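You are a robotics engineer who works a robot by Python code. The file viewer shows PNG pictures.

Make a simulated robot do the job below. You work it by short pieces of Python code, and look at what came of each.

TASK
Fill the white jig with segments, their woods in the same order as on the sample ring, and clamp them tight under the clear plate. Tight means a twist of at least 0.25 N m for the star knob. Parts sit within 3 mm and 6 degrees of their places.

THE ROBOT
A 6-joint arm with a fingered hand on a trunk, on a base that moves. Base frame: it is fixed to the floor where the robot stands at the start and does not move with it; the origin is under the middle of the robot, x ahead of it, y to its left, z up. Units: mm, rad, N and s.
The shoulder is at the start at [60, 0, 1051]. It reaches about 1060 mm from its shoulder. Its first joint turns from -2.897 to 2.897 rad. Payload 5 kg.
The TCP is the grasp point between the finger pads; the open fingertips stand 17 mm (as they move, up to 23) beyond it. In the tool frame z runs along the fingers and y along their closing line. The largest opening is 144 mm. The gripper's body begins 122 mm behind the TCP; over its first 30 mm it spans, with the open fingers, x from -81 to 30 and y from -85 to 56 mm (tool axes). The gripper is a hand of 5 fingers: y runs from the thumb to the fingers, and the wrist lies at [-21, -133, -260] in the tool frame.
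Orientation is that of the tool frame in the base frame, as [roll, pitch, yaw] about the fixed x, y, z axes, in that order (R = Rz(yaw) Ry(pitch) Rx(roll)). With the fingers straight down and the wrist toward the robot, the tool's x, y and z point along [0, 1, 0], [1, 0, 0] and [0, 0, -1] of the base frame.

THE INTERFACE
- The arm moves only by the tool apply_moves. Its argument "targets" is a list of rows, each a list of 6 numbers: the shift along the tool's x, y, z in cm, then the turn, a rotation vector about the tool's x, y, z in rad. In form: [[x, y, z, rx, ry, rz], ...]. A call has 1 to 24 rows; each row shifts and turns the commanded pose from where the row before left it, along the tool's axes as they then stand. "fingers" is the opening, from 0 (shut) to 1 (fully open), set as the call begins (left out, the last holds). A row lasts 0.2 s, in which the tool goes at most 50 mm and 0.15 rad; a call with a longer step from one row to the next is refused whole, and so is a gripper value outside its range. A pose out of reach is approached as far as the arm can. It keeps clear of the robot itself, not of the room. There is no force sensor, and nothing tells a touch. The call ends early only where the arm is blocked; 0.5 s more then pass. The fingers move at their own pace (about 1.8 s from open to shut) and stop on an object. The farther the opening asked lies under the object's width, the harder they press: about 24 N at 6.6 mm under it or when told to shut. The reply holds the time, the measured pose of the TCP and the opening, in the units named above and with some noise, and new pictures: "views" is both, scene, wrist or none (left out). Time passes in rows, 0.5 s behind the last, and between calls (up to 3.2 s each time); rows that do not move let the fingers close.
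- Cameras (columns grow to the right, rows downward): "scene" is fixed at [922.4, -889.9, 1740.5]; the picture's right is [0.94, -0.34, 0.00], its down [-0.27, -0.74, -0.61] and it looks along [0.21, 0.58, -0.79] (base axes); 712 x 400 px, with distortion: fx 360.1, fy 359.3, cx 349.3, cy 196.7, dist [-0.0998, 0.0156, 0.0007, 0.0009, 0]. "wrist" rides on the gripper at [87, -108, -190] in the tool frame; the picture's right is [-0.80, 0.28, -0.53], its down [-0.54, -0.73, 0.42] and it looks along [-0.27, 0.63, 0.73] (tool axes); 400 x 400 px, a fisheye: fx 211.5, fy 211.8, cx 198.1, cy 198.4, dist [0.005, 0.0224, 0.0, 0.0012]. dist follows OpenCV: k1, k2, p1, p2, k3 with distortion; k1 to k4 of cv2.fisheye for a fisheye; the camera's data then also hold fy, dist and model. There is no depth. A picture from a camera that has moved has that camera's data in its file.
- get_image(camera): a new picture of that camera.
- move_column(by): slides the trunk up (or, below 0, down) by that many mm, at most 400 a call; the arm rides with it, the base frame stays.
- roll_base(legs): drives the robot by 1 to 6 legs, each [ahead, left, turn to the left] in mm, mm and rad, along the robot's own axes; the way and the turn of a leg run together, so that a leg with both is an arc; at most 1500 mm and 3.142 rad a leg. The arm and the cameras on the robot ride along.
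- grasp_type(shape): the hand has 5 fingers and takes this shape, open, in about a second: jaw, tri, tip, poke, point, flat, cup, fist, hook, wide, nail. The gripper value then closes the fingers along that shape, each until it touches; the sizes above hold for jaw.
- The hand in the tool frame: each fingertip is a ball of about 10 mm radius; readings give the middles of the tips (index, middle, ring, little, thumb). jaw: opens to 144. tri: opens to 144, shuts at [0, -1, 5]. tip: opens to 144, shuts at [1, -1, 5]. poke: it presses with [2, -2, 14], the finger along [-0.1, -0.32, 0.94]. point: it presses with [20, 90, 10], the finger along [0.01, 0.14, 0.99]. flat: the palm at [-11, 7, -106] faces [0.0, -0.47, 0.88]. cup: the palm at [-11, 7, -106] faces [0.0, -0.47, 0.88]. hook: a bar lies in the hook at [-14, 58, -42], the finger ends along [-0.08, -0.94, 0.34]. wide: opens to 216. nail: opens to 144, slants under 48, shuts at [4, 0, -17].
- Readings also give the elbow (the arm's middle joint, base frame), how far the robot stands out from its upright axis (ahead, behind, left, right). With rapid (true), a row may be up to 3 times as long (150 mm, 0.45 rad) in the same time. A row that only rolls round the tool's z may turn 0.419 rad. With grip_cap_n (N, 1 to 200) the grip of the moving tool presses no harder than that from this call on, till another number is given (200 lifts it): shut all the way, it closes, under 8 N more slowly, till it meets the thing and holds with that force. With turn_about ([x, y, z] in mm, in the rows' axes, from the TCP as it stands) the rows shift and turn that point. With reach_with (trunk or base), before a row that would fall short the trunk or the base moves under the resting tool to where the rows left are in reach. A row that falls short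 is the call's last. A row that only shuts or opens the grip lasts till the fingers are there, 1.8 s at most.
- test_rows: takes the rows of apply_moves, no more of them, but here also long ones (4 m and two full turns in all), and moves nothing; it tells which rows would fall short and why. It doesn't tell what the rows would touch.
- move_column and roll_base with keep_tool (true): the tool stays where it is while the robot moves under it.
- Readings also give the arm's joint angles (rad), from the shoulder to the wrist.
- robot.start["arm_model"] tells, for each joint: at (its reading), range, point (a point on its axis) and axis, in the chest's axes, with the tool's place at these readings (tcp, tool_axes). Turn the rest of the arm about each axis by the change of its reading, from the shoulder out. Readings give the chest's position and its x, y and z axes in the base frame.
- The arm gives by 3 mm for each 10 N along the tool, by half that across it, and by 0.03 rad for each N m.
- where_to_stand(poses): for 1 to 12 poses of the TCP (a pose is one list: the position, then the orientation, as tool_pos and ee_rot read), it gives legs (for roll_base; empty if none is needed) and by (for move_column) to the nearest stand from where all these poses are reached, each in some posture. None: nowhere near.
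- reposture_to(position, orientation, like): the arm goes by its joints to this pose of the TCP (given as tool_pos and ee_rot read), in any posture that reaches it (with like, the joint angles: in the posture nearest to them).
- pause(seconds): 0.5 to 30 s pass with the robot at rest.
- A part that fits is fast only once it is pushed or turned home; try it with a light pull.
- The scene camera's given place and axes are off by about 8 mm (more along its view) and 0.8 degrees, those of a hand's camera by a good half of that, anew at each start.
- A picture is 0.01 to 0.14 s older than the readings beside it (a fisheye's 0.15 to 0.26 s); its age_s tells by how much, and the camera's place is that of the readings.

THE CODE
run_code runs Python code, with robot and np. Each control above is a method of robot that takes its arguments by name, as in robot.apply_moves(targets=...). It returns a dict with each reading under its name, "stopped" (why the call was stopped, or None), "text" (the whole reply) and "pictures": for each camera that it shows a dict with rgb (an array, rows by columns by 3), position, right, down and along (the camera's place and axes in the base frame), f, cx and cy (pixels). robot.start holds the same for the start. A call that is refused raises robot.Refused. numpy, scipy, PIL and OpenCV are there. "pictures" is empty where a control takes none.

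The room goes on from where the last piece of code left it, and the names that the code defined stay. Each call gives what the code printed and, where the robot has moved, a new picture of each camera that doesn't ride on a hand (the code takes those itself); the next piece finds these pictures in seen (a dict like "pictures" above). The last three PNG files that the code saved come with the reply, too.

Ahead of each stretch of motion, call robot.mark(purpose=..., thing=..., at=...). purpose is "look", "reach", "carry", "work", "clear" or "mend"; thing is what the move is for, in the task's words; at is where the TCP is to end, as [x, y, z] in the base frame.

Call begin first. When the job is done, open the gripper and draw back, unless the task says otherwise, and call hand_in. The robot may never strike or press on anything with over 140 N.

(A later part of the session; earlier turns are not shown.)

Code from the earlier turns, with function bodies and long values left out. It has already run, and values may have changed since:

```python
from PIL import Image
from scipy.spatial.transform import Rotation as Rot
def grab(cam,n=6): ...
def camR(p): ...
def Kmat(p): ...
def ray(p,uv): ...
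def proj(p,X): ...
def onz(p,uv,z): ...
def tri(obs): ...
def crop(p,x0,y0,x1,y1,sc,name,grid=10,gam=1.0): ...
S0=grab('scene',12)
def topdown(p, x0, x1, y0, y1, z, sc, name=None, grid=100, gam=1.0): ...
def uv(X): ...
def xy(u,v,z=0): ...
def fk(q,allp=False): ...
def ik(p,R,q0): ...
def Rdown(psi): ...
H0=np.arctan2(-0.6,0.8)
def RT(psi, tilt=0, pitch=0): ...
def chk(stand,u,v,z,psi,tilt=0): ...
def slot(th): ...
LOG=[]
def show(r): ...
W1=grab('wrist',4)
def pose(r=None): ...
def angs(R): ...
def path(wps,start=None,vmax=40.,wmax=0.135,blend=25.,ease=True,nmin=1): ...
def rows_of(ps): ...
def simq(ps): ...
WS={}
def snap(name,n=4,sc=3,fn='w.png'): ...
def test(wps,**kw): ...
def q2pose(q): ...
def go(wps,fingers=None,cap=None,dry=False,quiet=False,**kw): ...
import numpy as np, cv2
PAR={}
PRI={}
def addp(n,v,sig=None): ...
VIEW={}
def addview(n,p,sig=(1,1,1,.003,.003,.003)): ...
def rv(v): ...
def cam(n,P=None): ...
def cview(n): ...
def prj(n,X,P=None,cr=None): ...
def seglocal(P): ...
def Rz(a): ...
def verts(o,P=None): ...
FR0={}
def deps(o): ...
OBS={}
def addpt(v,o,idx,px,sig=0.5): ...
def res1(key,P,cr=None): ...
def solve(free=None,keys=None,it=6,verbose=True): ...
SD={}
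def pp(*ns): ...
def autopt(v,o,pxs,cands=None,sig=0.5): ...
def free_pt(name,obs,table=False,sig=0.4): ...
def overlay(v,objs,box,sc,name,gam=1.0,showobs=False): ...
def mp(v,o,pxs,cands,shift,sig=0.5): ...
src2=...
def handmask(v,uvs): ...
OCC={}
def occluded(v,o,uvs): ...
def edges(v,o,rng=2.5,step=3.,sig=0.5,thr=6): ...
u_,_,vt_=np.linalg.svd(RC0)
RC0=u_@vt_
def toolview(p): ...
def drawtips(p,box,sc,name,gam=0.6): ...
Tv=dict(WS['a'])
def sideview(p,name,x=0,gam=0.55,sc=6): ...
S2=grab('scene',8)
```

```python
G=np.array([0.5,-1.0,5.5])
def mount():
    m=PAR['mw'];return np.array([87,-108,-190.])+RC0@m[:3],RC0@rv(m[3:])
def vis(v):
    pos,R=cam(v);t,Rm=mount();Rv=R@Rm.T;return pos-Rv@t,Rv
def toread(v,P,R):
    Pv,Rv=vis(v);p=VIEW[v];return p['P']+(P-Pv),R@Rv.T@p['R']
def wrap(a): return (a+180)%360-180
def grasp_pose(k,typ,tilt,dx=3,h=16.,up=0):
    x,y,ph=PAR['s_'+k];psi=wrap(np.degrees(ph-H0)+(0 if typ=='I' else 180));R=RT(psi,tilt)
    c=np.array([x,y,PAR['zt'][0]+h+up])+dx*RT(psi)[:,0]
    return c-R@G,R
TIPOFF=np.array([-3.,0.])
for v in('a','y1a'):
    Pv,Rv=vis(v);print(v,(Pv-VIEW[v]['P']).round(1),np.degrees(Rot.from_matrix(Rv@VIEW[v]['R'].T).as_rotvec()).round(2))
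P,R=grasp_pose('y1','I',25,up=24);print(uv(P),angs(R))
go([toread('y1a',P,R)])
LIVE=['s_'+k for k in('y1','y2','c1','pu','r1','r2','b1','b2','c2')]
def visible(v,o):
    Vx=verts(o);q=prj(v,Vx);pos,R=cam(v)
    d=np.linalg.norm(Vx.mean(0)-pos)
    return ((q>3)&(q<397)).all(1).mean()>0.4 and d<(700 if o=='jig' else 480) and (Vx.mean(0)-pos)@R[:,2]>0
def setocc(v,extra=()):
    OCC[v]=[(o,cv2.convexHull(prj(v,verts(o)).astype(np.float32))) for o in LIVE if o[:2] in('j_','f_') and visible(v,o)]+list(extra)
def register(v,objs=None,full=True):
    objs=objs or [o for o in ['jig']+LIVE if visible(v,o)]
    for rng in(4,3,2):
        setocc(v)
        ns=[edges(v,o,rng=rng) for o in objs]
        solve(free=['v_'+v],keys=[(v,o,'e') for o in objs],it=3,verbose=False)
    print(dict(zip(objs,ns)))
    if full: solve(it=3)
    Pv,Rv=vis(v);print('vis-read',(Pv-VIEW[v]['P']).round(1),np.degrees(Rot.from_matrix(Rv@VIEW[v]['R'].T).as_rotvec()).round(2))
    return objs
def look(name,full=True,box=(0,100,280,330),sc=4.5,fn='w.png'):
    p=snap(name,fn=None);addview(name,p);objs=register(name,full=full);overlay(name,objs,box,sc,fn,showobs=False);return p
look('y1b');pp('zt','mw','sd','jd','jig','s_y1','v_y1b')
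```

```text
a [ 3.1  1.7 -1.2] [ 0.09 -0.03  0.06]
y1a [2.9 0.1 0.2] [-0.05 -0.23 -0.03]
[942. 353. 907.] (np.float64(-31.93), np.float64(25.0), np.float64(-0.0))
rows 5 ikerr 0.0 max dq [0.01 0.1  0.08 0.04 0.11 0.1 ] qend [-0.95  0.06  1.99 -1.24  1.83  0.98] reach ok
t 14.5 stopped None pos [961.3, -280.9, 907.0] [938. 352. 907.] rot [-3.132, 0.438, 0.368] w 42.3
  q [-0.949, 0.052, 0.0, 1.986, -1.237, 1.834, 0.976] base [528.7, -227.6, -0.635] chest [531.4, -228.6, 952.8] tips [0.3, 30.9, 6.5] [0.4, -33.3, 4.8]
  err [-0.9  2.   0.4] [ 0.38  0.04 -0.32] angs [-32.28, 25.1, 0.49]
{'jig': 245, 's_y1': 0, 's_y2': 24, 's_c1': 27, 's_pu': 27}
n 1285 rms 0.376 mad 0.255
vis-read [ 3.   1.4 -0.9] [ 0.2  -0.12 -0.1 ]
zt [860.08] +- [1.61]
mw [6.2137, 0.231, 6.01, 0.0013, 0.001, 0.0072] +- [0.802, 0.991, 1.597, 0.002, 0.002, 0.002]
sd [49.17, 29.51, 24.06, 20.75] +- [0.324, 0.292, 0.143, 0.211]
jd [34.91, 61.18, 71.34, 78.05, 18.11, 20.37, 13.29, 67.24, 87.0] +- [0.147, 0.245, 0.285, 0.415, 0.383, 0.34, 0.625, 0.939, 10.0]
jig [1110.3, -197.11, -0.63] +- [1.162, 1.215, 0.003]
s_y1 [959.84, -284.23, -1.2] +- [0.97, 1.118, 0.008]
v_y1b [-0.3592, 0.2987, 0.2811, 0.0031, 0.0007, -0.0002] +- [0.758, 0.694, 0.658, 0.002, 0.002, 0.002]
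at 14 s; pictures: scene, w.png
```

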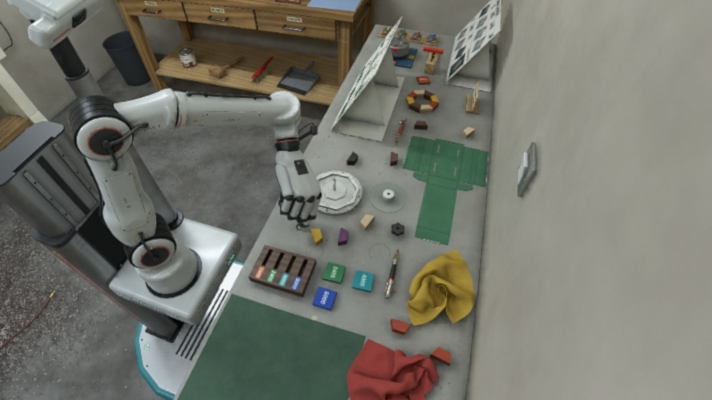

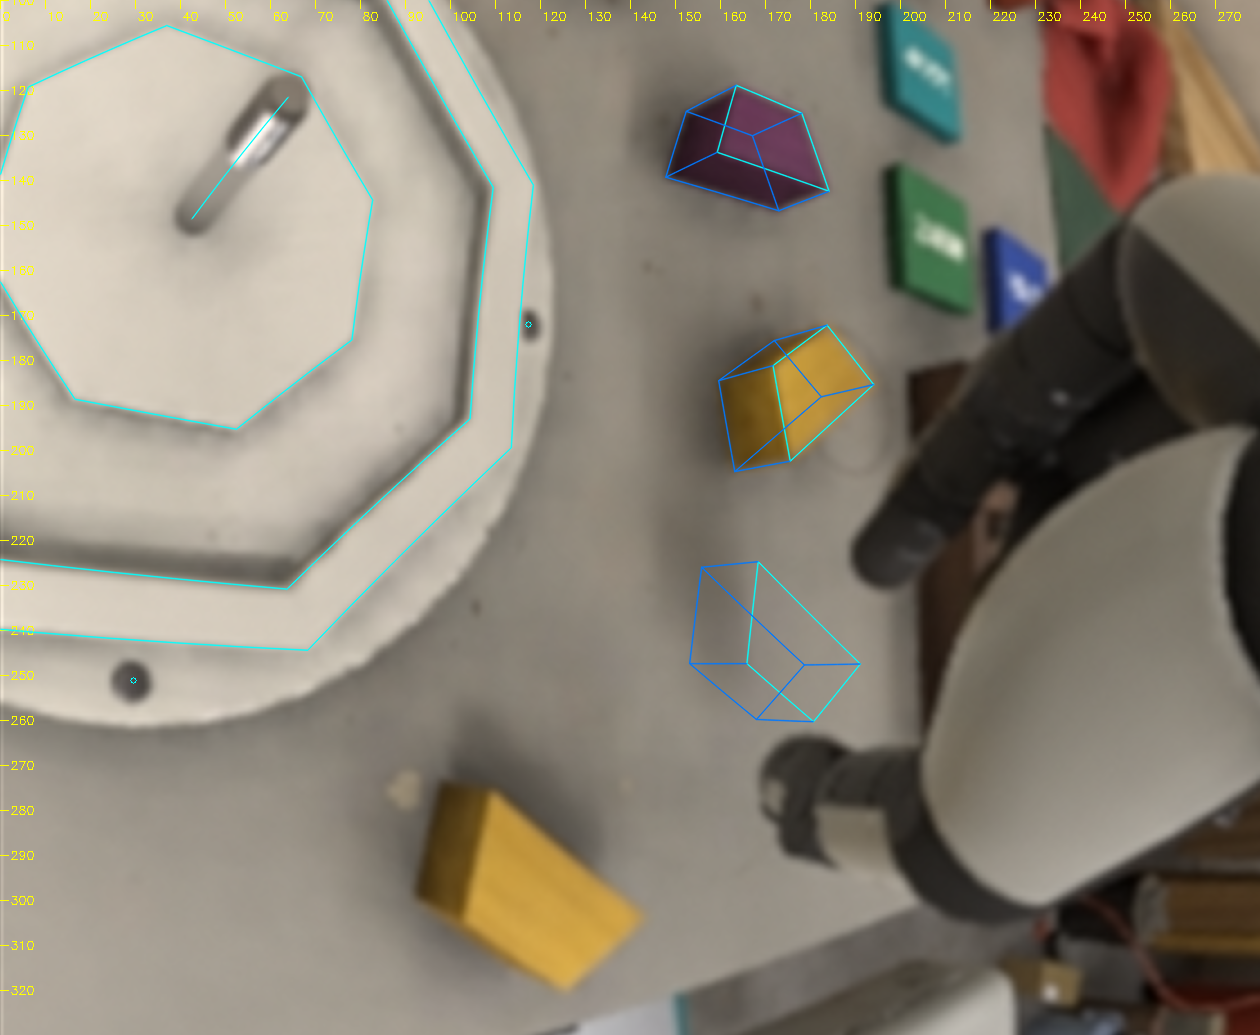

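```python
print(LOG[-1]['text'])
q=cview('y1b')
pts=[(109.3,275.5),(143.3,303.7),(126,320.5),(102.7,304.5)]
X=onz(q,pts,PAR['zt'][0]+20.7);print([uv(x) for x in X],np.linalg.norm(X-np.roll(X,-1,0),axis=1))
X2=onz(q,[(98,273.3),(92.3,299.3)],PAR['zt'][0]);print([uv(x) for x in X2])
print('old',[uv(x) for x in verts('s_y1')[:4]])
p2=grab('wrist',4);crop(p2,0,0,400,400,3,'a.png',20)
S2=grab('scene',8);crop(S2,240,120,360,260,9,'b.png',gam=0.8);
```

```text
time_s: 14.5
tool_pos: [961.3, -280.9, 907.0]
ee_rot: [-3.132, 0.438, 0.368]
gripper_width: 42.3
shape: tip
fingertips: [[0.3, 30.9, 6.5], [-11.8, -5.1, -67.1], [-34.5, -10.1, -78.9], [-52.4, -12.4, -88.2], [0.4, -33.3, 4.8]]
joint angles: [-0.949, 0.052, 0.0, 1.986, -1.237, 1.834, 0.976]
elbow: [636.6, -245.4, 1302.1]
joints allow a turn about the tool's z of: [1.047, -3.142]
trunk travel left (down, up): [-360.0, 230.0]
robot x, y, heading: [528.7, -227.6, -0.635]
stands out: [466.0, 319.0, 438.0, 319.0]
chest position: [531.4, -228.6, 952.8]
chest axes: [[0.8062, -0.5916, -0.0003], [0.5916, 0.8062, -0.0012], [0.0009, 0.0008, 1.0]]
[array([910., 440., 881.]), array([879., 402., 881.]), array([866., 424., 881.]), array([885., 447., 881.])] [49.18826911 25.61217808 30.48122505 26.21739066]
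[array([910., 440., 860.]), array([885., 447., 860.])]
old [array([936., 321., 881.]), array([962., 363., 881.]), array([936., 367., 881.]), array([920., 342., 881.])]
at 14 s; pictures: a.png, b.png
```

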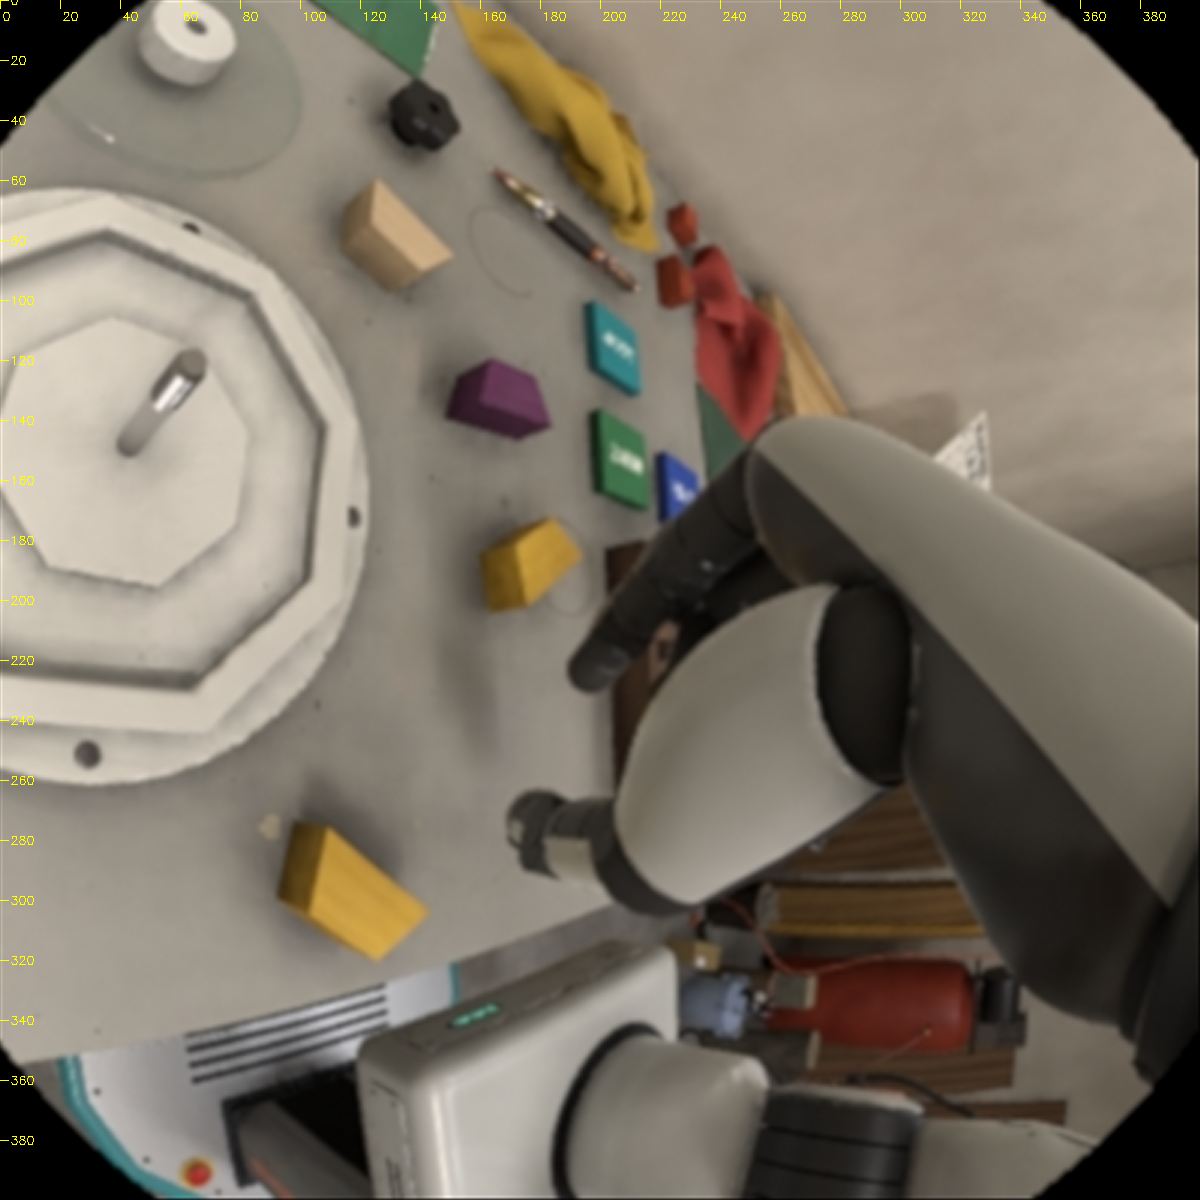

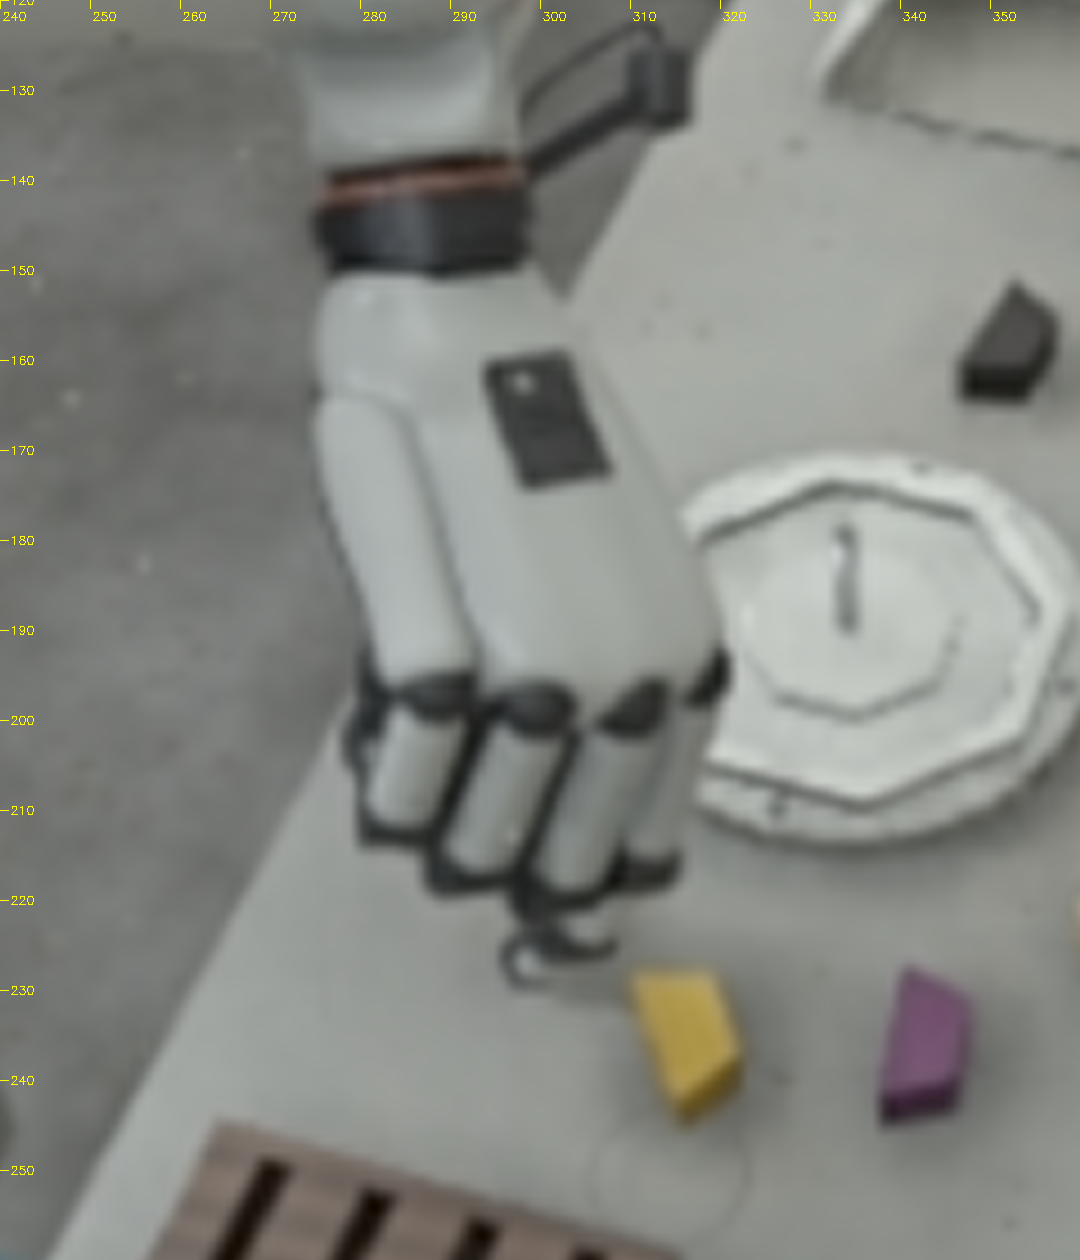

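```python
def newseg(name,v,pts,z=None,kind='s_'):
    q=cview(v);X=onz(q,pts,PAR['zt'][0]+20.7 if z is None else z)
    a=(X[0]+X[1])/2;b=(X[2]+X[3])/2;addp(kind+name,[*((a+b)/2)[:2],np.arctan2(*(a-b)[1::-1])])
    for rng in(3,2): edges(v,kind+name,rng);solve(free=[kind+name],it=3,verbose=False)
OBS.pop(('y1b','s_y1','e'));LIVE.remove('s_y1')
newseg('y1n','y1b',pts);LIVE.append('s_y1n');pp('s_y1n')
P,R=grasp_pose('y1n','I',25,up=24);print(uv(P),angs(R))
robot.mark(purpose='reach',thing='yellow segment',at=[float(a) for a in grasp_pose('y1n','I',25)[0]])
Pt,Rt=toread('y1b',P,R);P0,R0=pose()
go([((P0+Pt)/2+[0,0,10],Rt),(Pt,Rt)],vmax=30)
look('y1c');pp('zt','mw','sd','jd','jig','s_y1n','v_y1c')
```

```text
s_y1n [965.36, -188.52, -1.34] +- [0.156, 0.125, 0.01]
[889. 432. 905.] (np.float64(-39.69), np.float64(25.0), np.float64(0.0))
rows 5 ikerr 0.0 max dq [0.04 0.05 0.06 0.01 0.1  0.02] qend [-1.1   0.21  1.81 -1.24  2.08  1.04] reach ok
t 15.8 stopped None pos [967.5, -191.4, 906.6] [889. 427. 907.] rot [3.14, 0.44, 0.241] w 42.3
  q [-1.101, 0.204, 0.0, 1.808, -1.244, 2.077, 1.038] base [528.7, -227.6, -0.635] chest [532.5, -229.6, 952.4] tips [0.3, 30.9, 6.5] [0.4, -33.3, 4.8]
  err [ 0.2 -1.6  0.4] [0.06 0.04 0.31] angs [-39.28, 25.21, -0.08]
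{'jig': 250, 's_y2': 15, 's_c1': 21, 's_pu': 16, 's_y1n': 28}
n 1649 rms 0.397 mad 0.262
vis-read [ 2.7  1.4 -1. ] [-0.09 -0.    0.09]
zt [859.5] +- [1.413]
mw [6.2532, 0.2119, 5.9992, 0.0012, 0.0006, 0.0073] +- [0.768, 0.972, 1.497, 0.002, 0.002, 0.002]
sd [49.37, 29.58, 24.07, 21.0] +- [0.294, 0.265, 0.129, 0.168]
jd [34.98, 61.29, 71.39, 78.15, 18.27, 20.83, 13.65, 67.65, 87.0] +- [0.127, 0.212, 0.246, 0.387, 0.297, 0.272, 0.598, 0.913, 10.0]
jig [1110.52, -196.79, -0.63] +- [1.072, 1.074, 0.003]
s_y1n [965.34, -188.35, -1.34] +- [1.009, 1.073, 0.009]
v_y1c [0.0712, -0.5421, 0.0698, -0.0003, 0.0007, -0.0005] +- [0.687, 0.67, 0.575, 0.002, 0.002, 0.002]
at 16 s; pictures: scene, w.png
```

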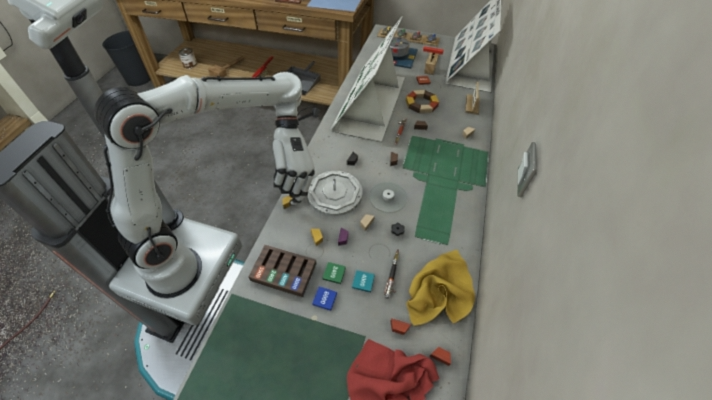

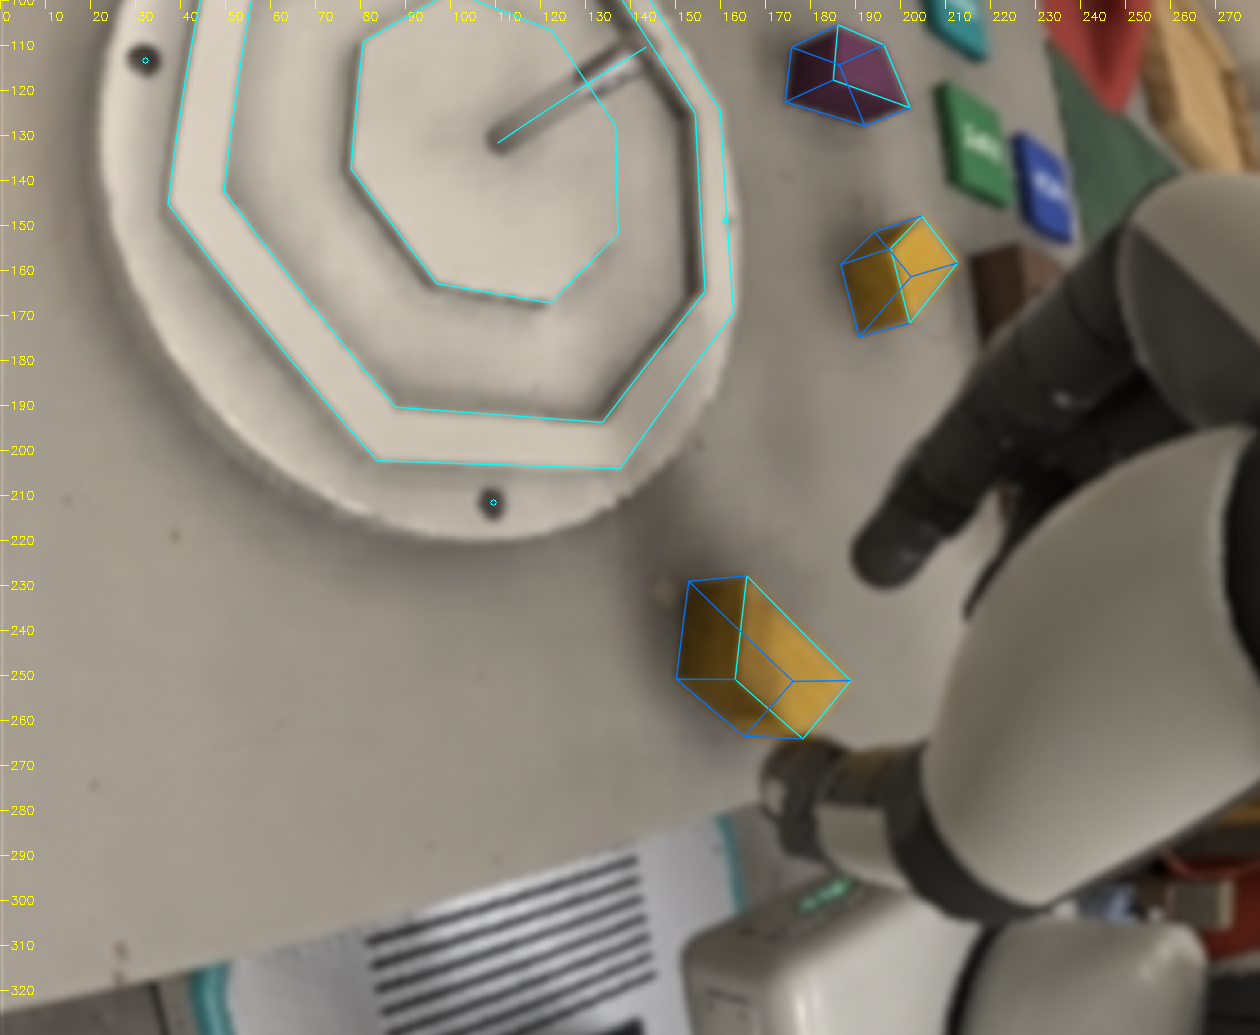

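```python
P,R=grasp_pose('y1n','I',25,h=16)
go([toread('y1c',P,R)],vmax=12)
p=snap('y1d',fn=None);addview('y1d',p);register('y1d',full=False)
Pv,Rv=vis('y1d');print('to go',(P-Pv).round(1))
overlay('y1d',['s_y1n'],(130,190,240,310),9,'a.png',gam=0.7)
def grip(f,cap=None,n=1):
    a=dict(targets=[[0.]*6]*n,fingers=float(f))
    if cap: a['grip_cap_n']=cap
    r=robot.apply_moves(**a);show(r);return r
if np.linalg.norm(P-Pv)<2.5:
    r=grip(0,12);print(r['text'])
    p=snap('y1e',fn=None);addview('y1e',p);register('y1e',[o for o in['jig','s_y2','s_c1','s_pu']],full=False)
    overlay('y1e',['s_y1n'],(130,190,240,310),9,'b.png',gam=0.7)
```

```text
rows 4 ikerr 0.0 max dq [0.   0.01 0.01 0.02 0.03 0.03] qend [-1.1   0.23  1.84 -1.19  2.    1.11] reach ok
t 16.9 stopped None pos [968.2, -189.5, 881.1] [888. 429. 881.] rot [-3.14, 0.441, 0.235] w 42.3
  q [-1.101, 0.237, 0.0, 1.833, -1.199, 2.011, 1.11] base [528.7, -227.6, -0.635] chest [532.6, -229.6, 952.4] tips [0.3, 30.9, 6.5] [0.4, -33.3, 4.8]
  err [ 0.6  0.1 -0.6] [-0.08  0.28  0.01] angs [-39.7, 25.27, 0.08]
{'jig': 263, 's_y2': 15, 's_c1': 21, 's_pu': 16, 's_y1n': 27}
vis-read [2.5 2.5 0.8] [-0.03  0.07 -0.03]
to go [-0.4 -1.2 -1.2]
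t 18.2 stopped None pos [968.2, -189.5, 881.4] [888. 429. 881.] rot [-3.14, 0.441, 0.235] w 19.4
  q [-1.101, 0.236, 0.0, 1.833, -1.199, 2.009, 1.11] base [528.7, -227.6, -0.635] chest [532.6, -229.6, 952.4] tips [0.0, 17.4, 5.9] [-1.3, -21.7, 3.6]
time_s: 18.2
tool_pos: [968.2, -189.5, 881.4]
ee_rot: [-3.14, 0.441, 0.235]
gripper_width: 19.4
shape: tip
fingertips: [[0.0, 17.4, 5.9], [-12.3, -4.5, -71.1], [-35.1, -10.6, -81.7], [-51.1, -11.2, -91.1], [-1.3, -21.7, 3.6]]
joint angles: [-1.101, 0.236, 0.0, 1.833, -1.199, 2.009, 1.11]
elbow: [689.4, -209.9, 1288.2]
joints allow a turn about the tool's z of: [0.873, -3.491]
trunk travel left (down, up): [-360.0, 230.0]
robot x, y, heading: [528.7, -227.6, -0.635]
stands out: [420.0, 319.0, 517.0, 319.0]
chest position: [532.6, -229.6, 952.4]
chest axes: [[0.8062, -0.5916, -0.0003], [0.5916, 0.8062, -0.0015], [0.0011, 0.0011, 1.0]]
{'jig': 265, 's_y2': 15, 's_c1': 21, 's_pu': 16}
vis-read [ 2.6  3.6 -1.4] [ 0.01 -0.05  0.  ]
at 18 s; pictures: scene, a.png, b.png
```

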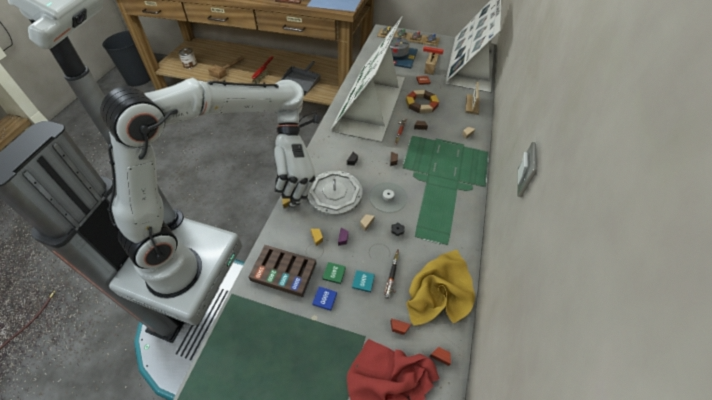

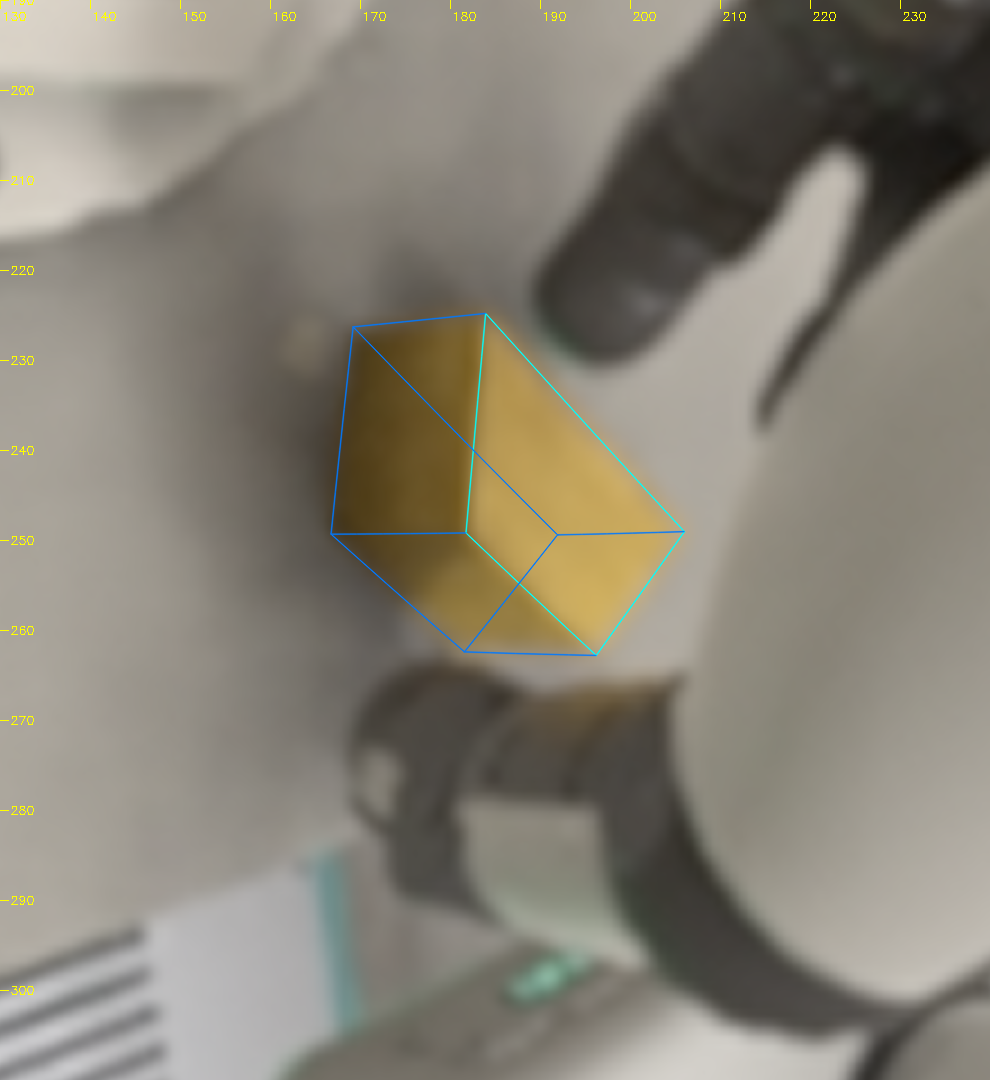

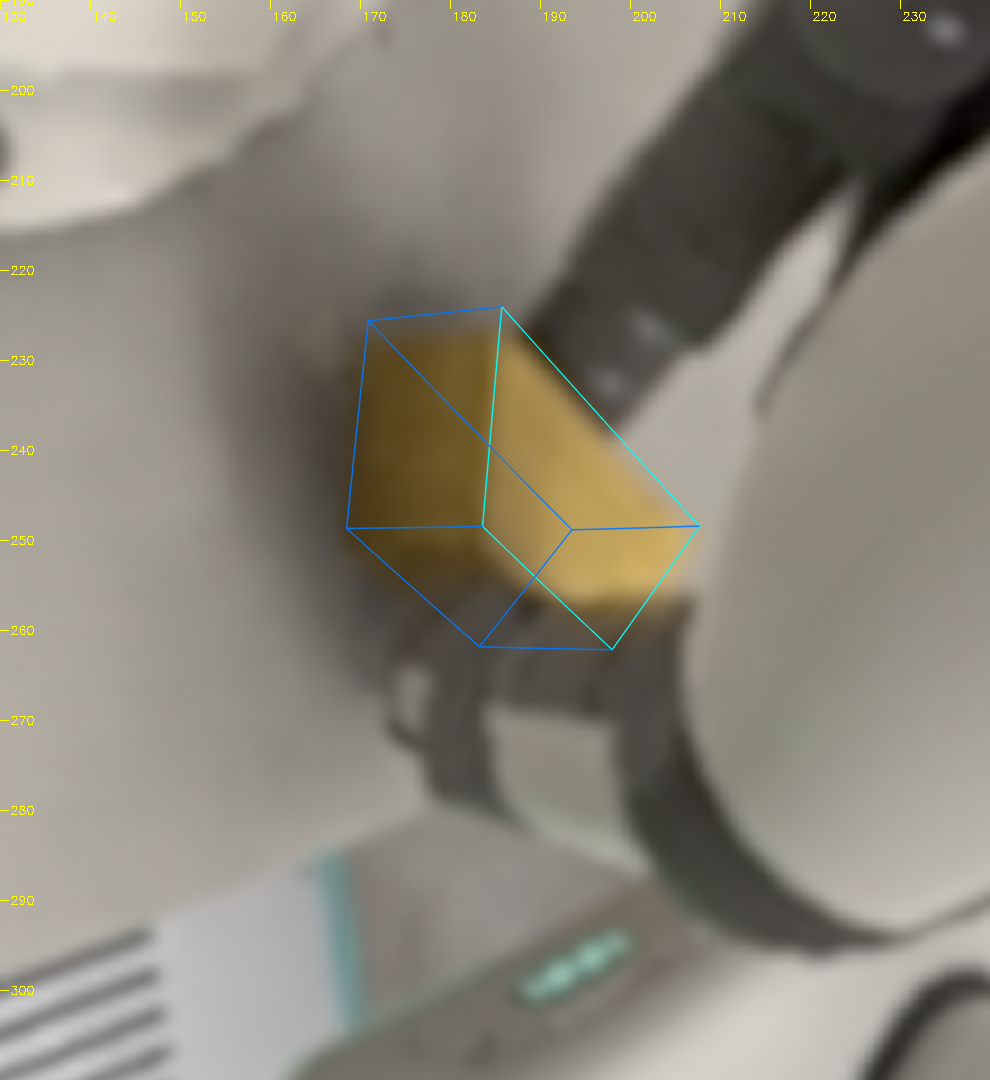

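```python
for v in('a','y1a','y1b','y1c','y1d'): PRI['v_'+v]=(np.zeros(6),np.array([1.8,1.8,1.8,.005,.005,.005]))
r=robot.pause(seconds=0.5);show(r)
def handmask(v,uvs):
    p=VIEW[v]
    if 'mask' not in p:
        m=np.zeros(p['rgb'].shape[:2],np.uint8)
        if p['model']=='fisheye':
            cv2.fillPoly(m,[np.int32([(246,147),(262,135),(290,138),(399,200),(399,399),(340,345),(300,275),(230,308),(204,300),(204,265),(208,245),(213,230),(222,205),(215,185)])],1)
            tips=np.array(p['r']['fingertips']);q=toolview(p)
            a=proj(q,tips[0])[0];b=proj(q,tips[4])[0]
            if not p.get('held'): cv2.line(m,tuple(np.int32(a)),(228,192),1,17)
            else: cv2.line(m,tuple(np.int32(a+[12,-16])),(228,192),1,17)
            cv2.line(m,tuple(np.int32(b)),tuple(np.int32(b+[3,8])),1,19);cv2.line(m,tuple(np.int32(b+[3,6])),tuple(np.int32((210,b[1]+9))),1,25)
            g=np.hypot(*np.meshgrid(np.arange(400)-198,np.arange(400)-198));m[g>240]=1
        m[:3]=1;m[-3:]=1;m[:,:3]=1;m[:,-3:]=1;p['mask']=m
    m=p['mask'];x=np.clip(np.round(uvs[:,0]).astype(int),0,m.shape[1]-1);y=np.clip(np.round(uvs[:,1]).astype(int),0,m.shape[0]-1)
    return m[y,x]>0
p=snap('y1f',n=6,fn=None);p['held']=True;addview('y1f',p);LIVE.remove('s_y1n');register('y1f')
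addp('s_y1g',PAR['s_y1n'].copy())
for rng in(3,2,2): n=edges('y1f','s_y1g',rng,step=2);solve(free=['s_y1g'],it=3,verbose=False)
print(n);pp('s_y1n','s_y1g','zt','mw')
overlay('y1f',['s_y1g'],(130,190,240,310),9,'a.png',gam=0.7,showobs=True)
print((res1(('y1f','s_y1g','e'),PAR)*0.5).round(1))
```

```text
t 18.7 stopped None pos [968.2, -189.5, 881.3] [888. 429. 881.] rot [-3.14, 0.441, 0.235] w 18.8
  q [-1.101, 0.236, 0.0, 1.833, -1.199, 2.009, 1.11] base [528.7, -227.6, -0.635] chest [532.6, -229.6, 952.4] tips [0.0, 17.4, 5.9] [-1.3, -21.7, 3.6]
{'jig': 263, 's_y2': 15, 's_c1': 21, 's_pu': 16}
n 2623 rms 0.438 mad 0.294
vis-read [ 2.   2.2 -1.9] [-0.06 -0.08 -0.01]
33
s_y1n [965.03, -189.42, -1.33] +- [1.121, 1.073, 0.008]
s_y1g [964.58, -187.97, -1.33] +- [0.267, 0.183, 0.015]
zt [859.58] +- [1.371]
mw [6.4264, 0.1262, 6.1421, 0.0003, -0.0, 0.0051] +- [0.757, 1.043, 1.597, 0.002, 0.002, 0.002]
[ 0.2  0.2  0.1  0.1  0.1  0.1 -0.2 -0.3 -0.2 -0.2 -0.2 -0.2 -0.2 -0.5
 -0.2 -0.   0.1  0.3  0.4  0.4  0.3  0.5 -0.2 -0.3 -0.2 -0.2 -0.3 -0.2
 -0.1  0.2  0.1 -0.4 -0.4]
at 19 s; pictures: scene, a.png
```

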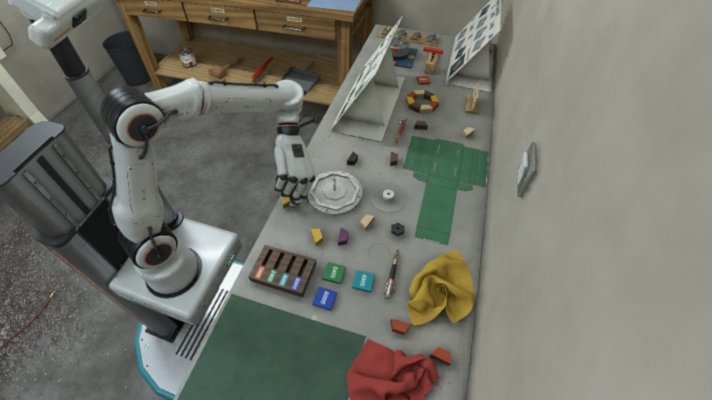

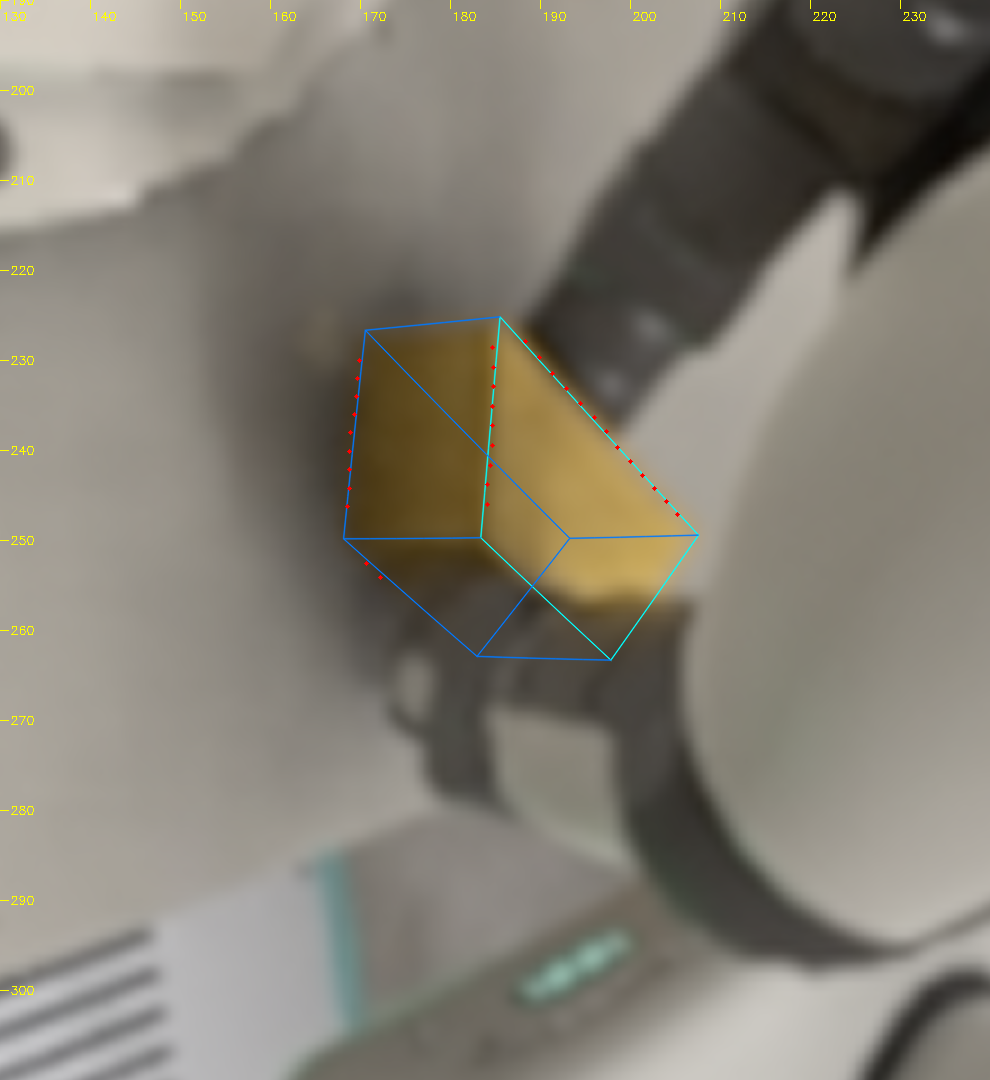

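```python
src2b=src2[src2.index('def edges'):].replace("            else: E.append((i,j,None))\n","""            else: E.append((i,j,None))
            m2=(Vx[i]+Vx[i-1 if i else 3])/2;n2=np.cross(Vx[i]-Vx[i-1 if i else 3],up);n2*=np.sign(n2@(m2-c))
            if front!=(n2@(pos-m2)>0):
                kk=j if front else (i-1)%4;q=prj(v,Vx[[i,i+4,kk]]);d=(q[1]-q[0])/np.linalg.norm(q[1]-q[0])
                if abs(d[0]*(q[2]-q[0])[1]-d[1]*(q[2]-q[0])[0])>4: E.append((i,i+4,None))
""")
exec(src2b)
def T4(P,R): T=np.eye(4);T[:3,:3]=R;T[:3,3]=P;return T
def segT(o):
    if o[:2]=='f_': return T4(PAR[o][:3],rv(PAR[o][3:])@FR0[o])
    x,y,ph=PAR[o];return T4([x,y,PAR['zt'][0]+(PAR['jd'][6] if o[0]=='j' else 0)],Rz(ph))
def fitheld(v,Tw,sig=(1.5,1.5,0.3,.02,.02,.04)):
    o='f_'+v;FR0[o]=Tw[:3,:3].copy();addp(o,np.r_[Tw[:3,3],0,0,0],sig)
    for rng in(3,2,2): n=edges(v,o,rng,step=2);solve(free=[o],keys=[(v,o,'e')],it=3,verbose=False)
    res=res1((v,o,'e'),PAR)*0.5;ob=OBS.pop((v,o,'e'))
    d=PAR[o]-PRI[o][0];Rs=Tw[:3,:3]
    print('held fit n',n,'rms',res.std().round(2),'shift(n,t,z)',(Rs.T@d[:3]).round(2),'rot deg',np.degrees(Rs.T@d[3:]).round(1))
    return o,np.linalg.inv(T4(*vis(v)))@segT(o)
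o,HELD=fitheld('y1f',segT('s_y1g'));print(HELD.round(2))
OBS.pop(('y1f','s_y1g','e'))
def slotT(th,r=48.4,up=0,dt=0):
    x,y,a=PAR['jig'];a=a+np.radians(th)
    return T4([x+r*np.cos(a)-dt*np.sin(a),y+r*np.sin(a)+dt*np.cos(a),PAR['zt'][0]+PAR['jd'][6]+up],Rz(a))
def place_pose(th,**k):
    T=slotT(th,**k)@np.linalg.inv(HELD);return T[:3,3],T[:3,:3]
Z=np.array([0,0,1.])
P1,R1=toread('y1f',*place_pose(0,up=12));P0,R0=pose()
robot.mark(purpose='carry',thing='yellow segment',at=[float(a) for a in place_pose(0)[0]])
def top(P,z): return np.array([P[0],P[1],z])
go([(top(P0,935),R0),(top(P0*0.6+P1*0.4,972),RT(-20,25)),(top(P1,972),R1),(P1,R1)],vmax=35,blend=20)
def lookheld(name,box=(90,150,270,310),sc=6.5,wait=0.5,full=False):
    global HELD
    if wait: show(robot.pause(seconds=wait))
    p=snap(name,n=6,fn=None);p['held']=True;addview(name,p)
    o='f_'+name;Tw=T4(*vis(name))@HELD;FR0[o]=Tw[:3,:3];addp(o,np.r_[Tw[:3,3],0,0,0])
    hull=cv2.convexHull(prj(name,verts(o)).astype(np.float32))
    objs=[q for q in ['jig']+LIVE if visible(name,q)]
    for rng in(4,3,2):
        setocc(name,[(o,hull)]);ns=[edges(name,q,rng=rng) for q in objs]
        solve(free=['v_'+name],keys=[(name,q,'e') for q in objs],it=3,verbose=False)
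    if full: solve(it=2)
    print(dict(zip(objs,ns)));Pv,Rv=vis(name);print('vis-read',(Pv-p['P']).round(1),np.degrees(Rot.from_matrix(Rv@p['R'].T).as_rotvec()).round(2),'sd',SD['v_'+name][:3].round(2))
    OCC[name]=[];o,H2=fitheld(name,T4(Pv,Rv)@HELD);HELD=H2
    overlay(name,objs+[o],box,sc,'w.png',gam=0.9)
    return o
def rel(o,th):
    T=np.linalg.inv(slotT(th,r=48))@segT(o);print('rel to slot: r,t,z',T[:3,3].round(2),'rot',np.degrees(Rot.from_matrix(T[:3,:3]).as_rotvec()).round(1));return T
o=lookheld('y1h',box=(60,140,280,370),sc=5.5);rel(o,0)
```

```text
held fit n 38 rms 0.21 shift(n,t,z) [-0.35  0.03  0.05] rot deg [0.5 0.9 0.9]
[[ 2.000e-02  9.000e-01 -4.300e-01  3.390e+00]
 [ 1.000e+00 -2.000e-02  2.000e-02 -1.030e+00]
 [ 1.000e-02 -4.300e-01 -9.000e-01  2.021e+01]
 [ 0.000e+00  0.000e+00  0.000e+00  1.000e+00]]
rows 11 ikerr 0.0 max dq [0.02 0.03 0.05 0.06 0.11 0.1 ] qend [-1.    0.35  1.61 -1.26  1.5   0.73] reach ok
t 21.6 stopped None pos [1150.5, -226.1, 908.0] [1056.  509.  908.] rot [3.117, 0.444, 0.912] w 18.8
  q [-0.995, 0.349, 0.0, 1.618, -1.271, 1.494, 0.737] base [528.7, -227.6, -0.635] chest [532.9, -229.6, 952.4] tips [0.0, 17.4, 5.9] [-1.3, -21.7, 3.6]
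  err [-0.5 -2.1  1. ] [-0.02 -0.54 -0.19] angs [-0.27, 25.44, -1.25]
t 22.1 stopped None pos [1150.5, -226.1, 908.0] [1056.  509.  908.] rot [3.117, 0.444, 0.912] w 19.3
  q [-0.995, 0.349, 0.0, 1.618, -1.269, 1.492, 0.737] base [528.7, -227.6, -0.635] chest [532.9, -229.6, 952.4] tips [0.0, 17.4, 5.9] [2.2, -21.7, 4.6]
{'jig': 175, 's_y2': 16, 's_c1': 2, 's_pu': 0, 's_b1': 44}
vis-read [ 2.7  1.3 -2.8] [ 0.03  0.08 -0.1 ] sd [0.31 0.22 0.26]
held fit n 28 rms 0.23 shift(n,t,z) [-0.12  0.34  0.03] rot deg [0.5 0.4 0.5]
rel to slot: r,t,z [ 2.28 -1.87 12.17] rot [0.7 0.2 0.2]
at 22 s; pictures: scene, w.png
```

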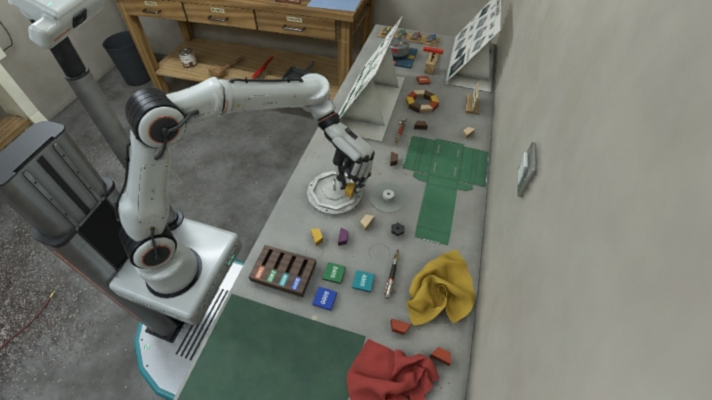

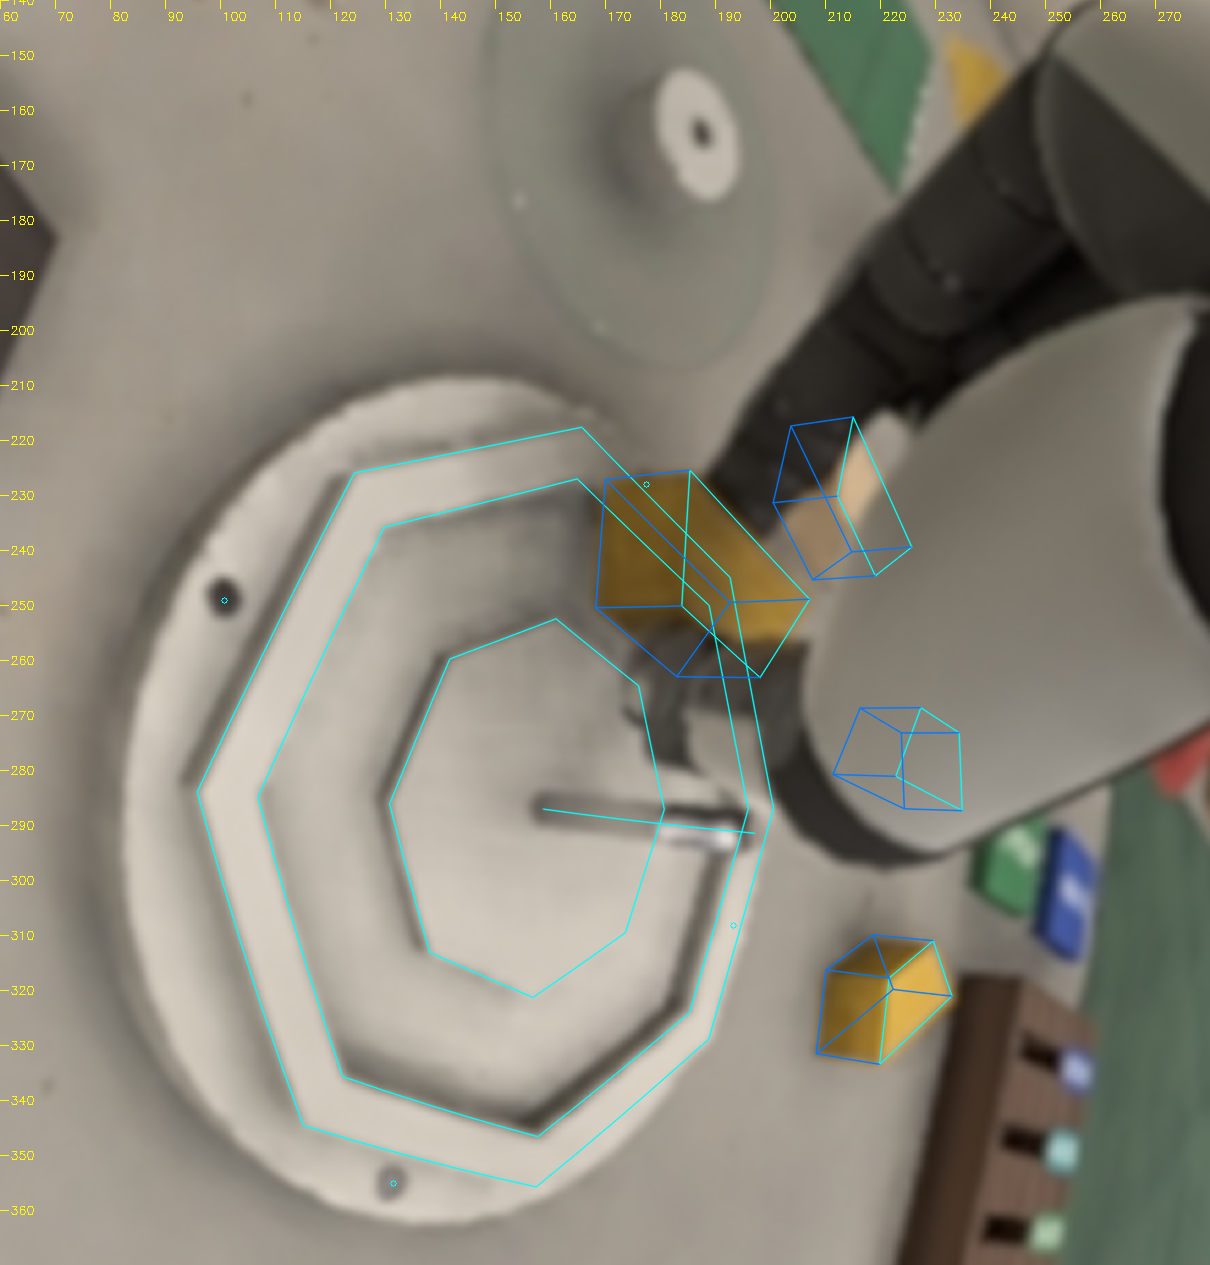

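```python
def go(wps,fingers=None,cap=None,dry=False,hold=0,**kw):
    ps=path(wps,**kw);rows=rows_of(ps)
    Qs,E=simq(ps)
    tr=rows if len(rows)<=24 else rows_of(ps[::2]+([ps[-1]] if len(ps)%2==0 else []))
    t=robot.test_rows(targets=tr)
    print('rows',len(rows),'ikerr',E.max().round(1),'max dq',np.abs(np.diff(Qs,axis=0)).max(0).round(2),'qend',Qs[-1].round(2),t.get('would fall short','reach ok'))
    if dry: return ps
    assert 'would fall short' not in t,'unreachable'
    rows=rows+[[0.]*6]*hold
    for i in range(0,len(rows),24):
        a=dict(targets=rows[i:i+24])
        if fingers is not None: a['fingers']=float(fingers)
        if cap is not None: a['grip_cap_n']=cap
        r=robot.apply_moves(**a)
        bad=r['stopped'] or any('out of reach' in k for k in r)
        if bad: print(r['text']);break
    show(r);P,R=pose()
    print('  err',(P-ps[-1][0]).round(1),np.degrees(Rot.from_matrix(R@ps[-1][1].T).as_rotvec()).round(2),'angs',[float(a) for a in angs(R)])
    assert not bad
    return r
go([toread('y1h',*place_pose(0,up=10)),toread('y1h',*place_pose(0,up=2.5))],vmax=3.5,blend=0,hold=1)
o=lookheld('y1i',box=(100,180,240,330),sc=8,wait=0);rel(o,0)
```

```text
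rows 5 ikerr 0.0 max dq [0.   0.01 0.   0.01 0.01 0.01] qend [-1.01  0.36  1.62 -1.28  1.5   0.76] reach ok
t 23.3 stopped None pos [1150.5, -222.0, 899.2] [1054.  513.  899.] rot [3.112, 0.453, 0.908] w 19.4
  q [-1.005, 0.363, 0.0, 1.623, -1.279, 1.492, 0.757] base [528.7, -227.6, -0.635] chest [532.6, -229.7, 952.5] tips [0.0, 17.4, 5.9] [2.2, -21.7, 4.6]
  err [0.3 1.3 0.9] [ 0.07 -0.16  0.08] angs [-0.36, 25.96, -1.5]
{'jig': 170, 's_y2': 16, 's_c1': 2, 's_pu': 0, 's_b1': 43}
vis-read [ 1.7  0.2 -2.1] [-0.03  0.04 -0.02] sd [0.3  0.2  0.26]
held fit n 29 rms 0.18 shift(n,t,z) [-0.23  0.51 -0.  ] rot deg [ 0.7 -0.1 -2.5]
rel to slot: r,t,z [-0.45  0.3   4.13] rot [ 0.8 -0.3 -2.4]
at 23 s; pictures: scene, w.png
```

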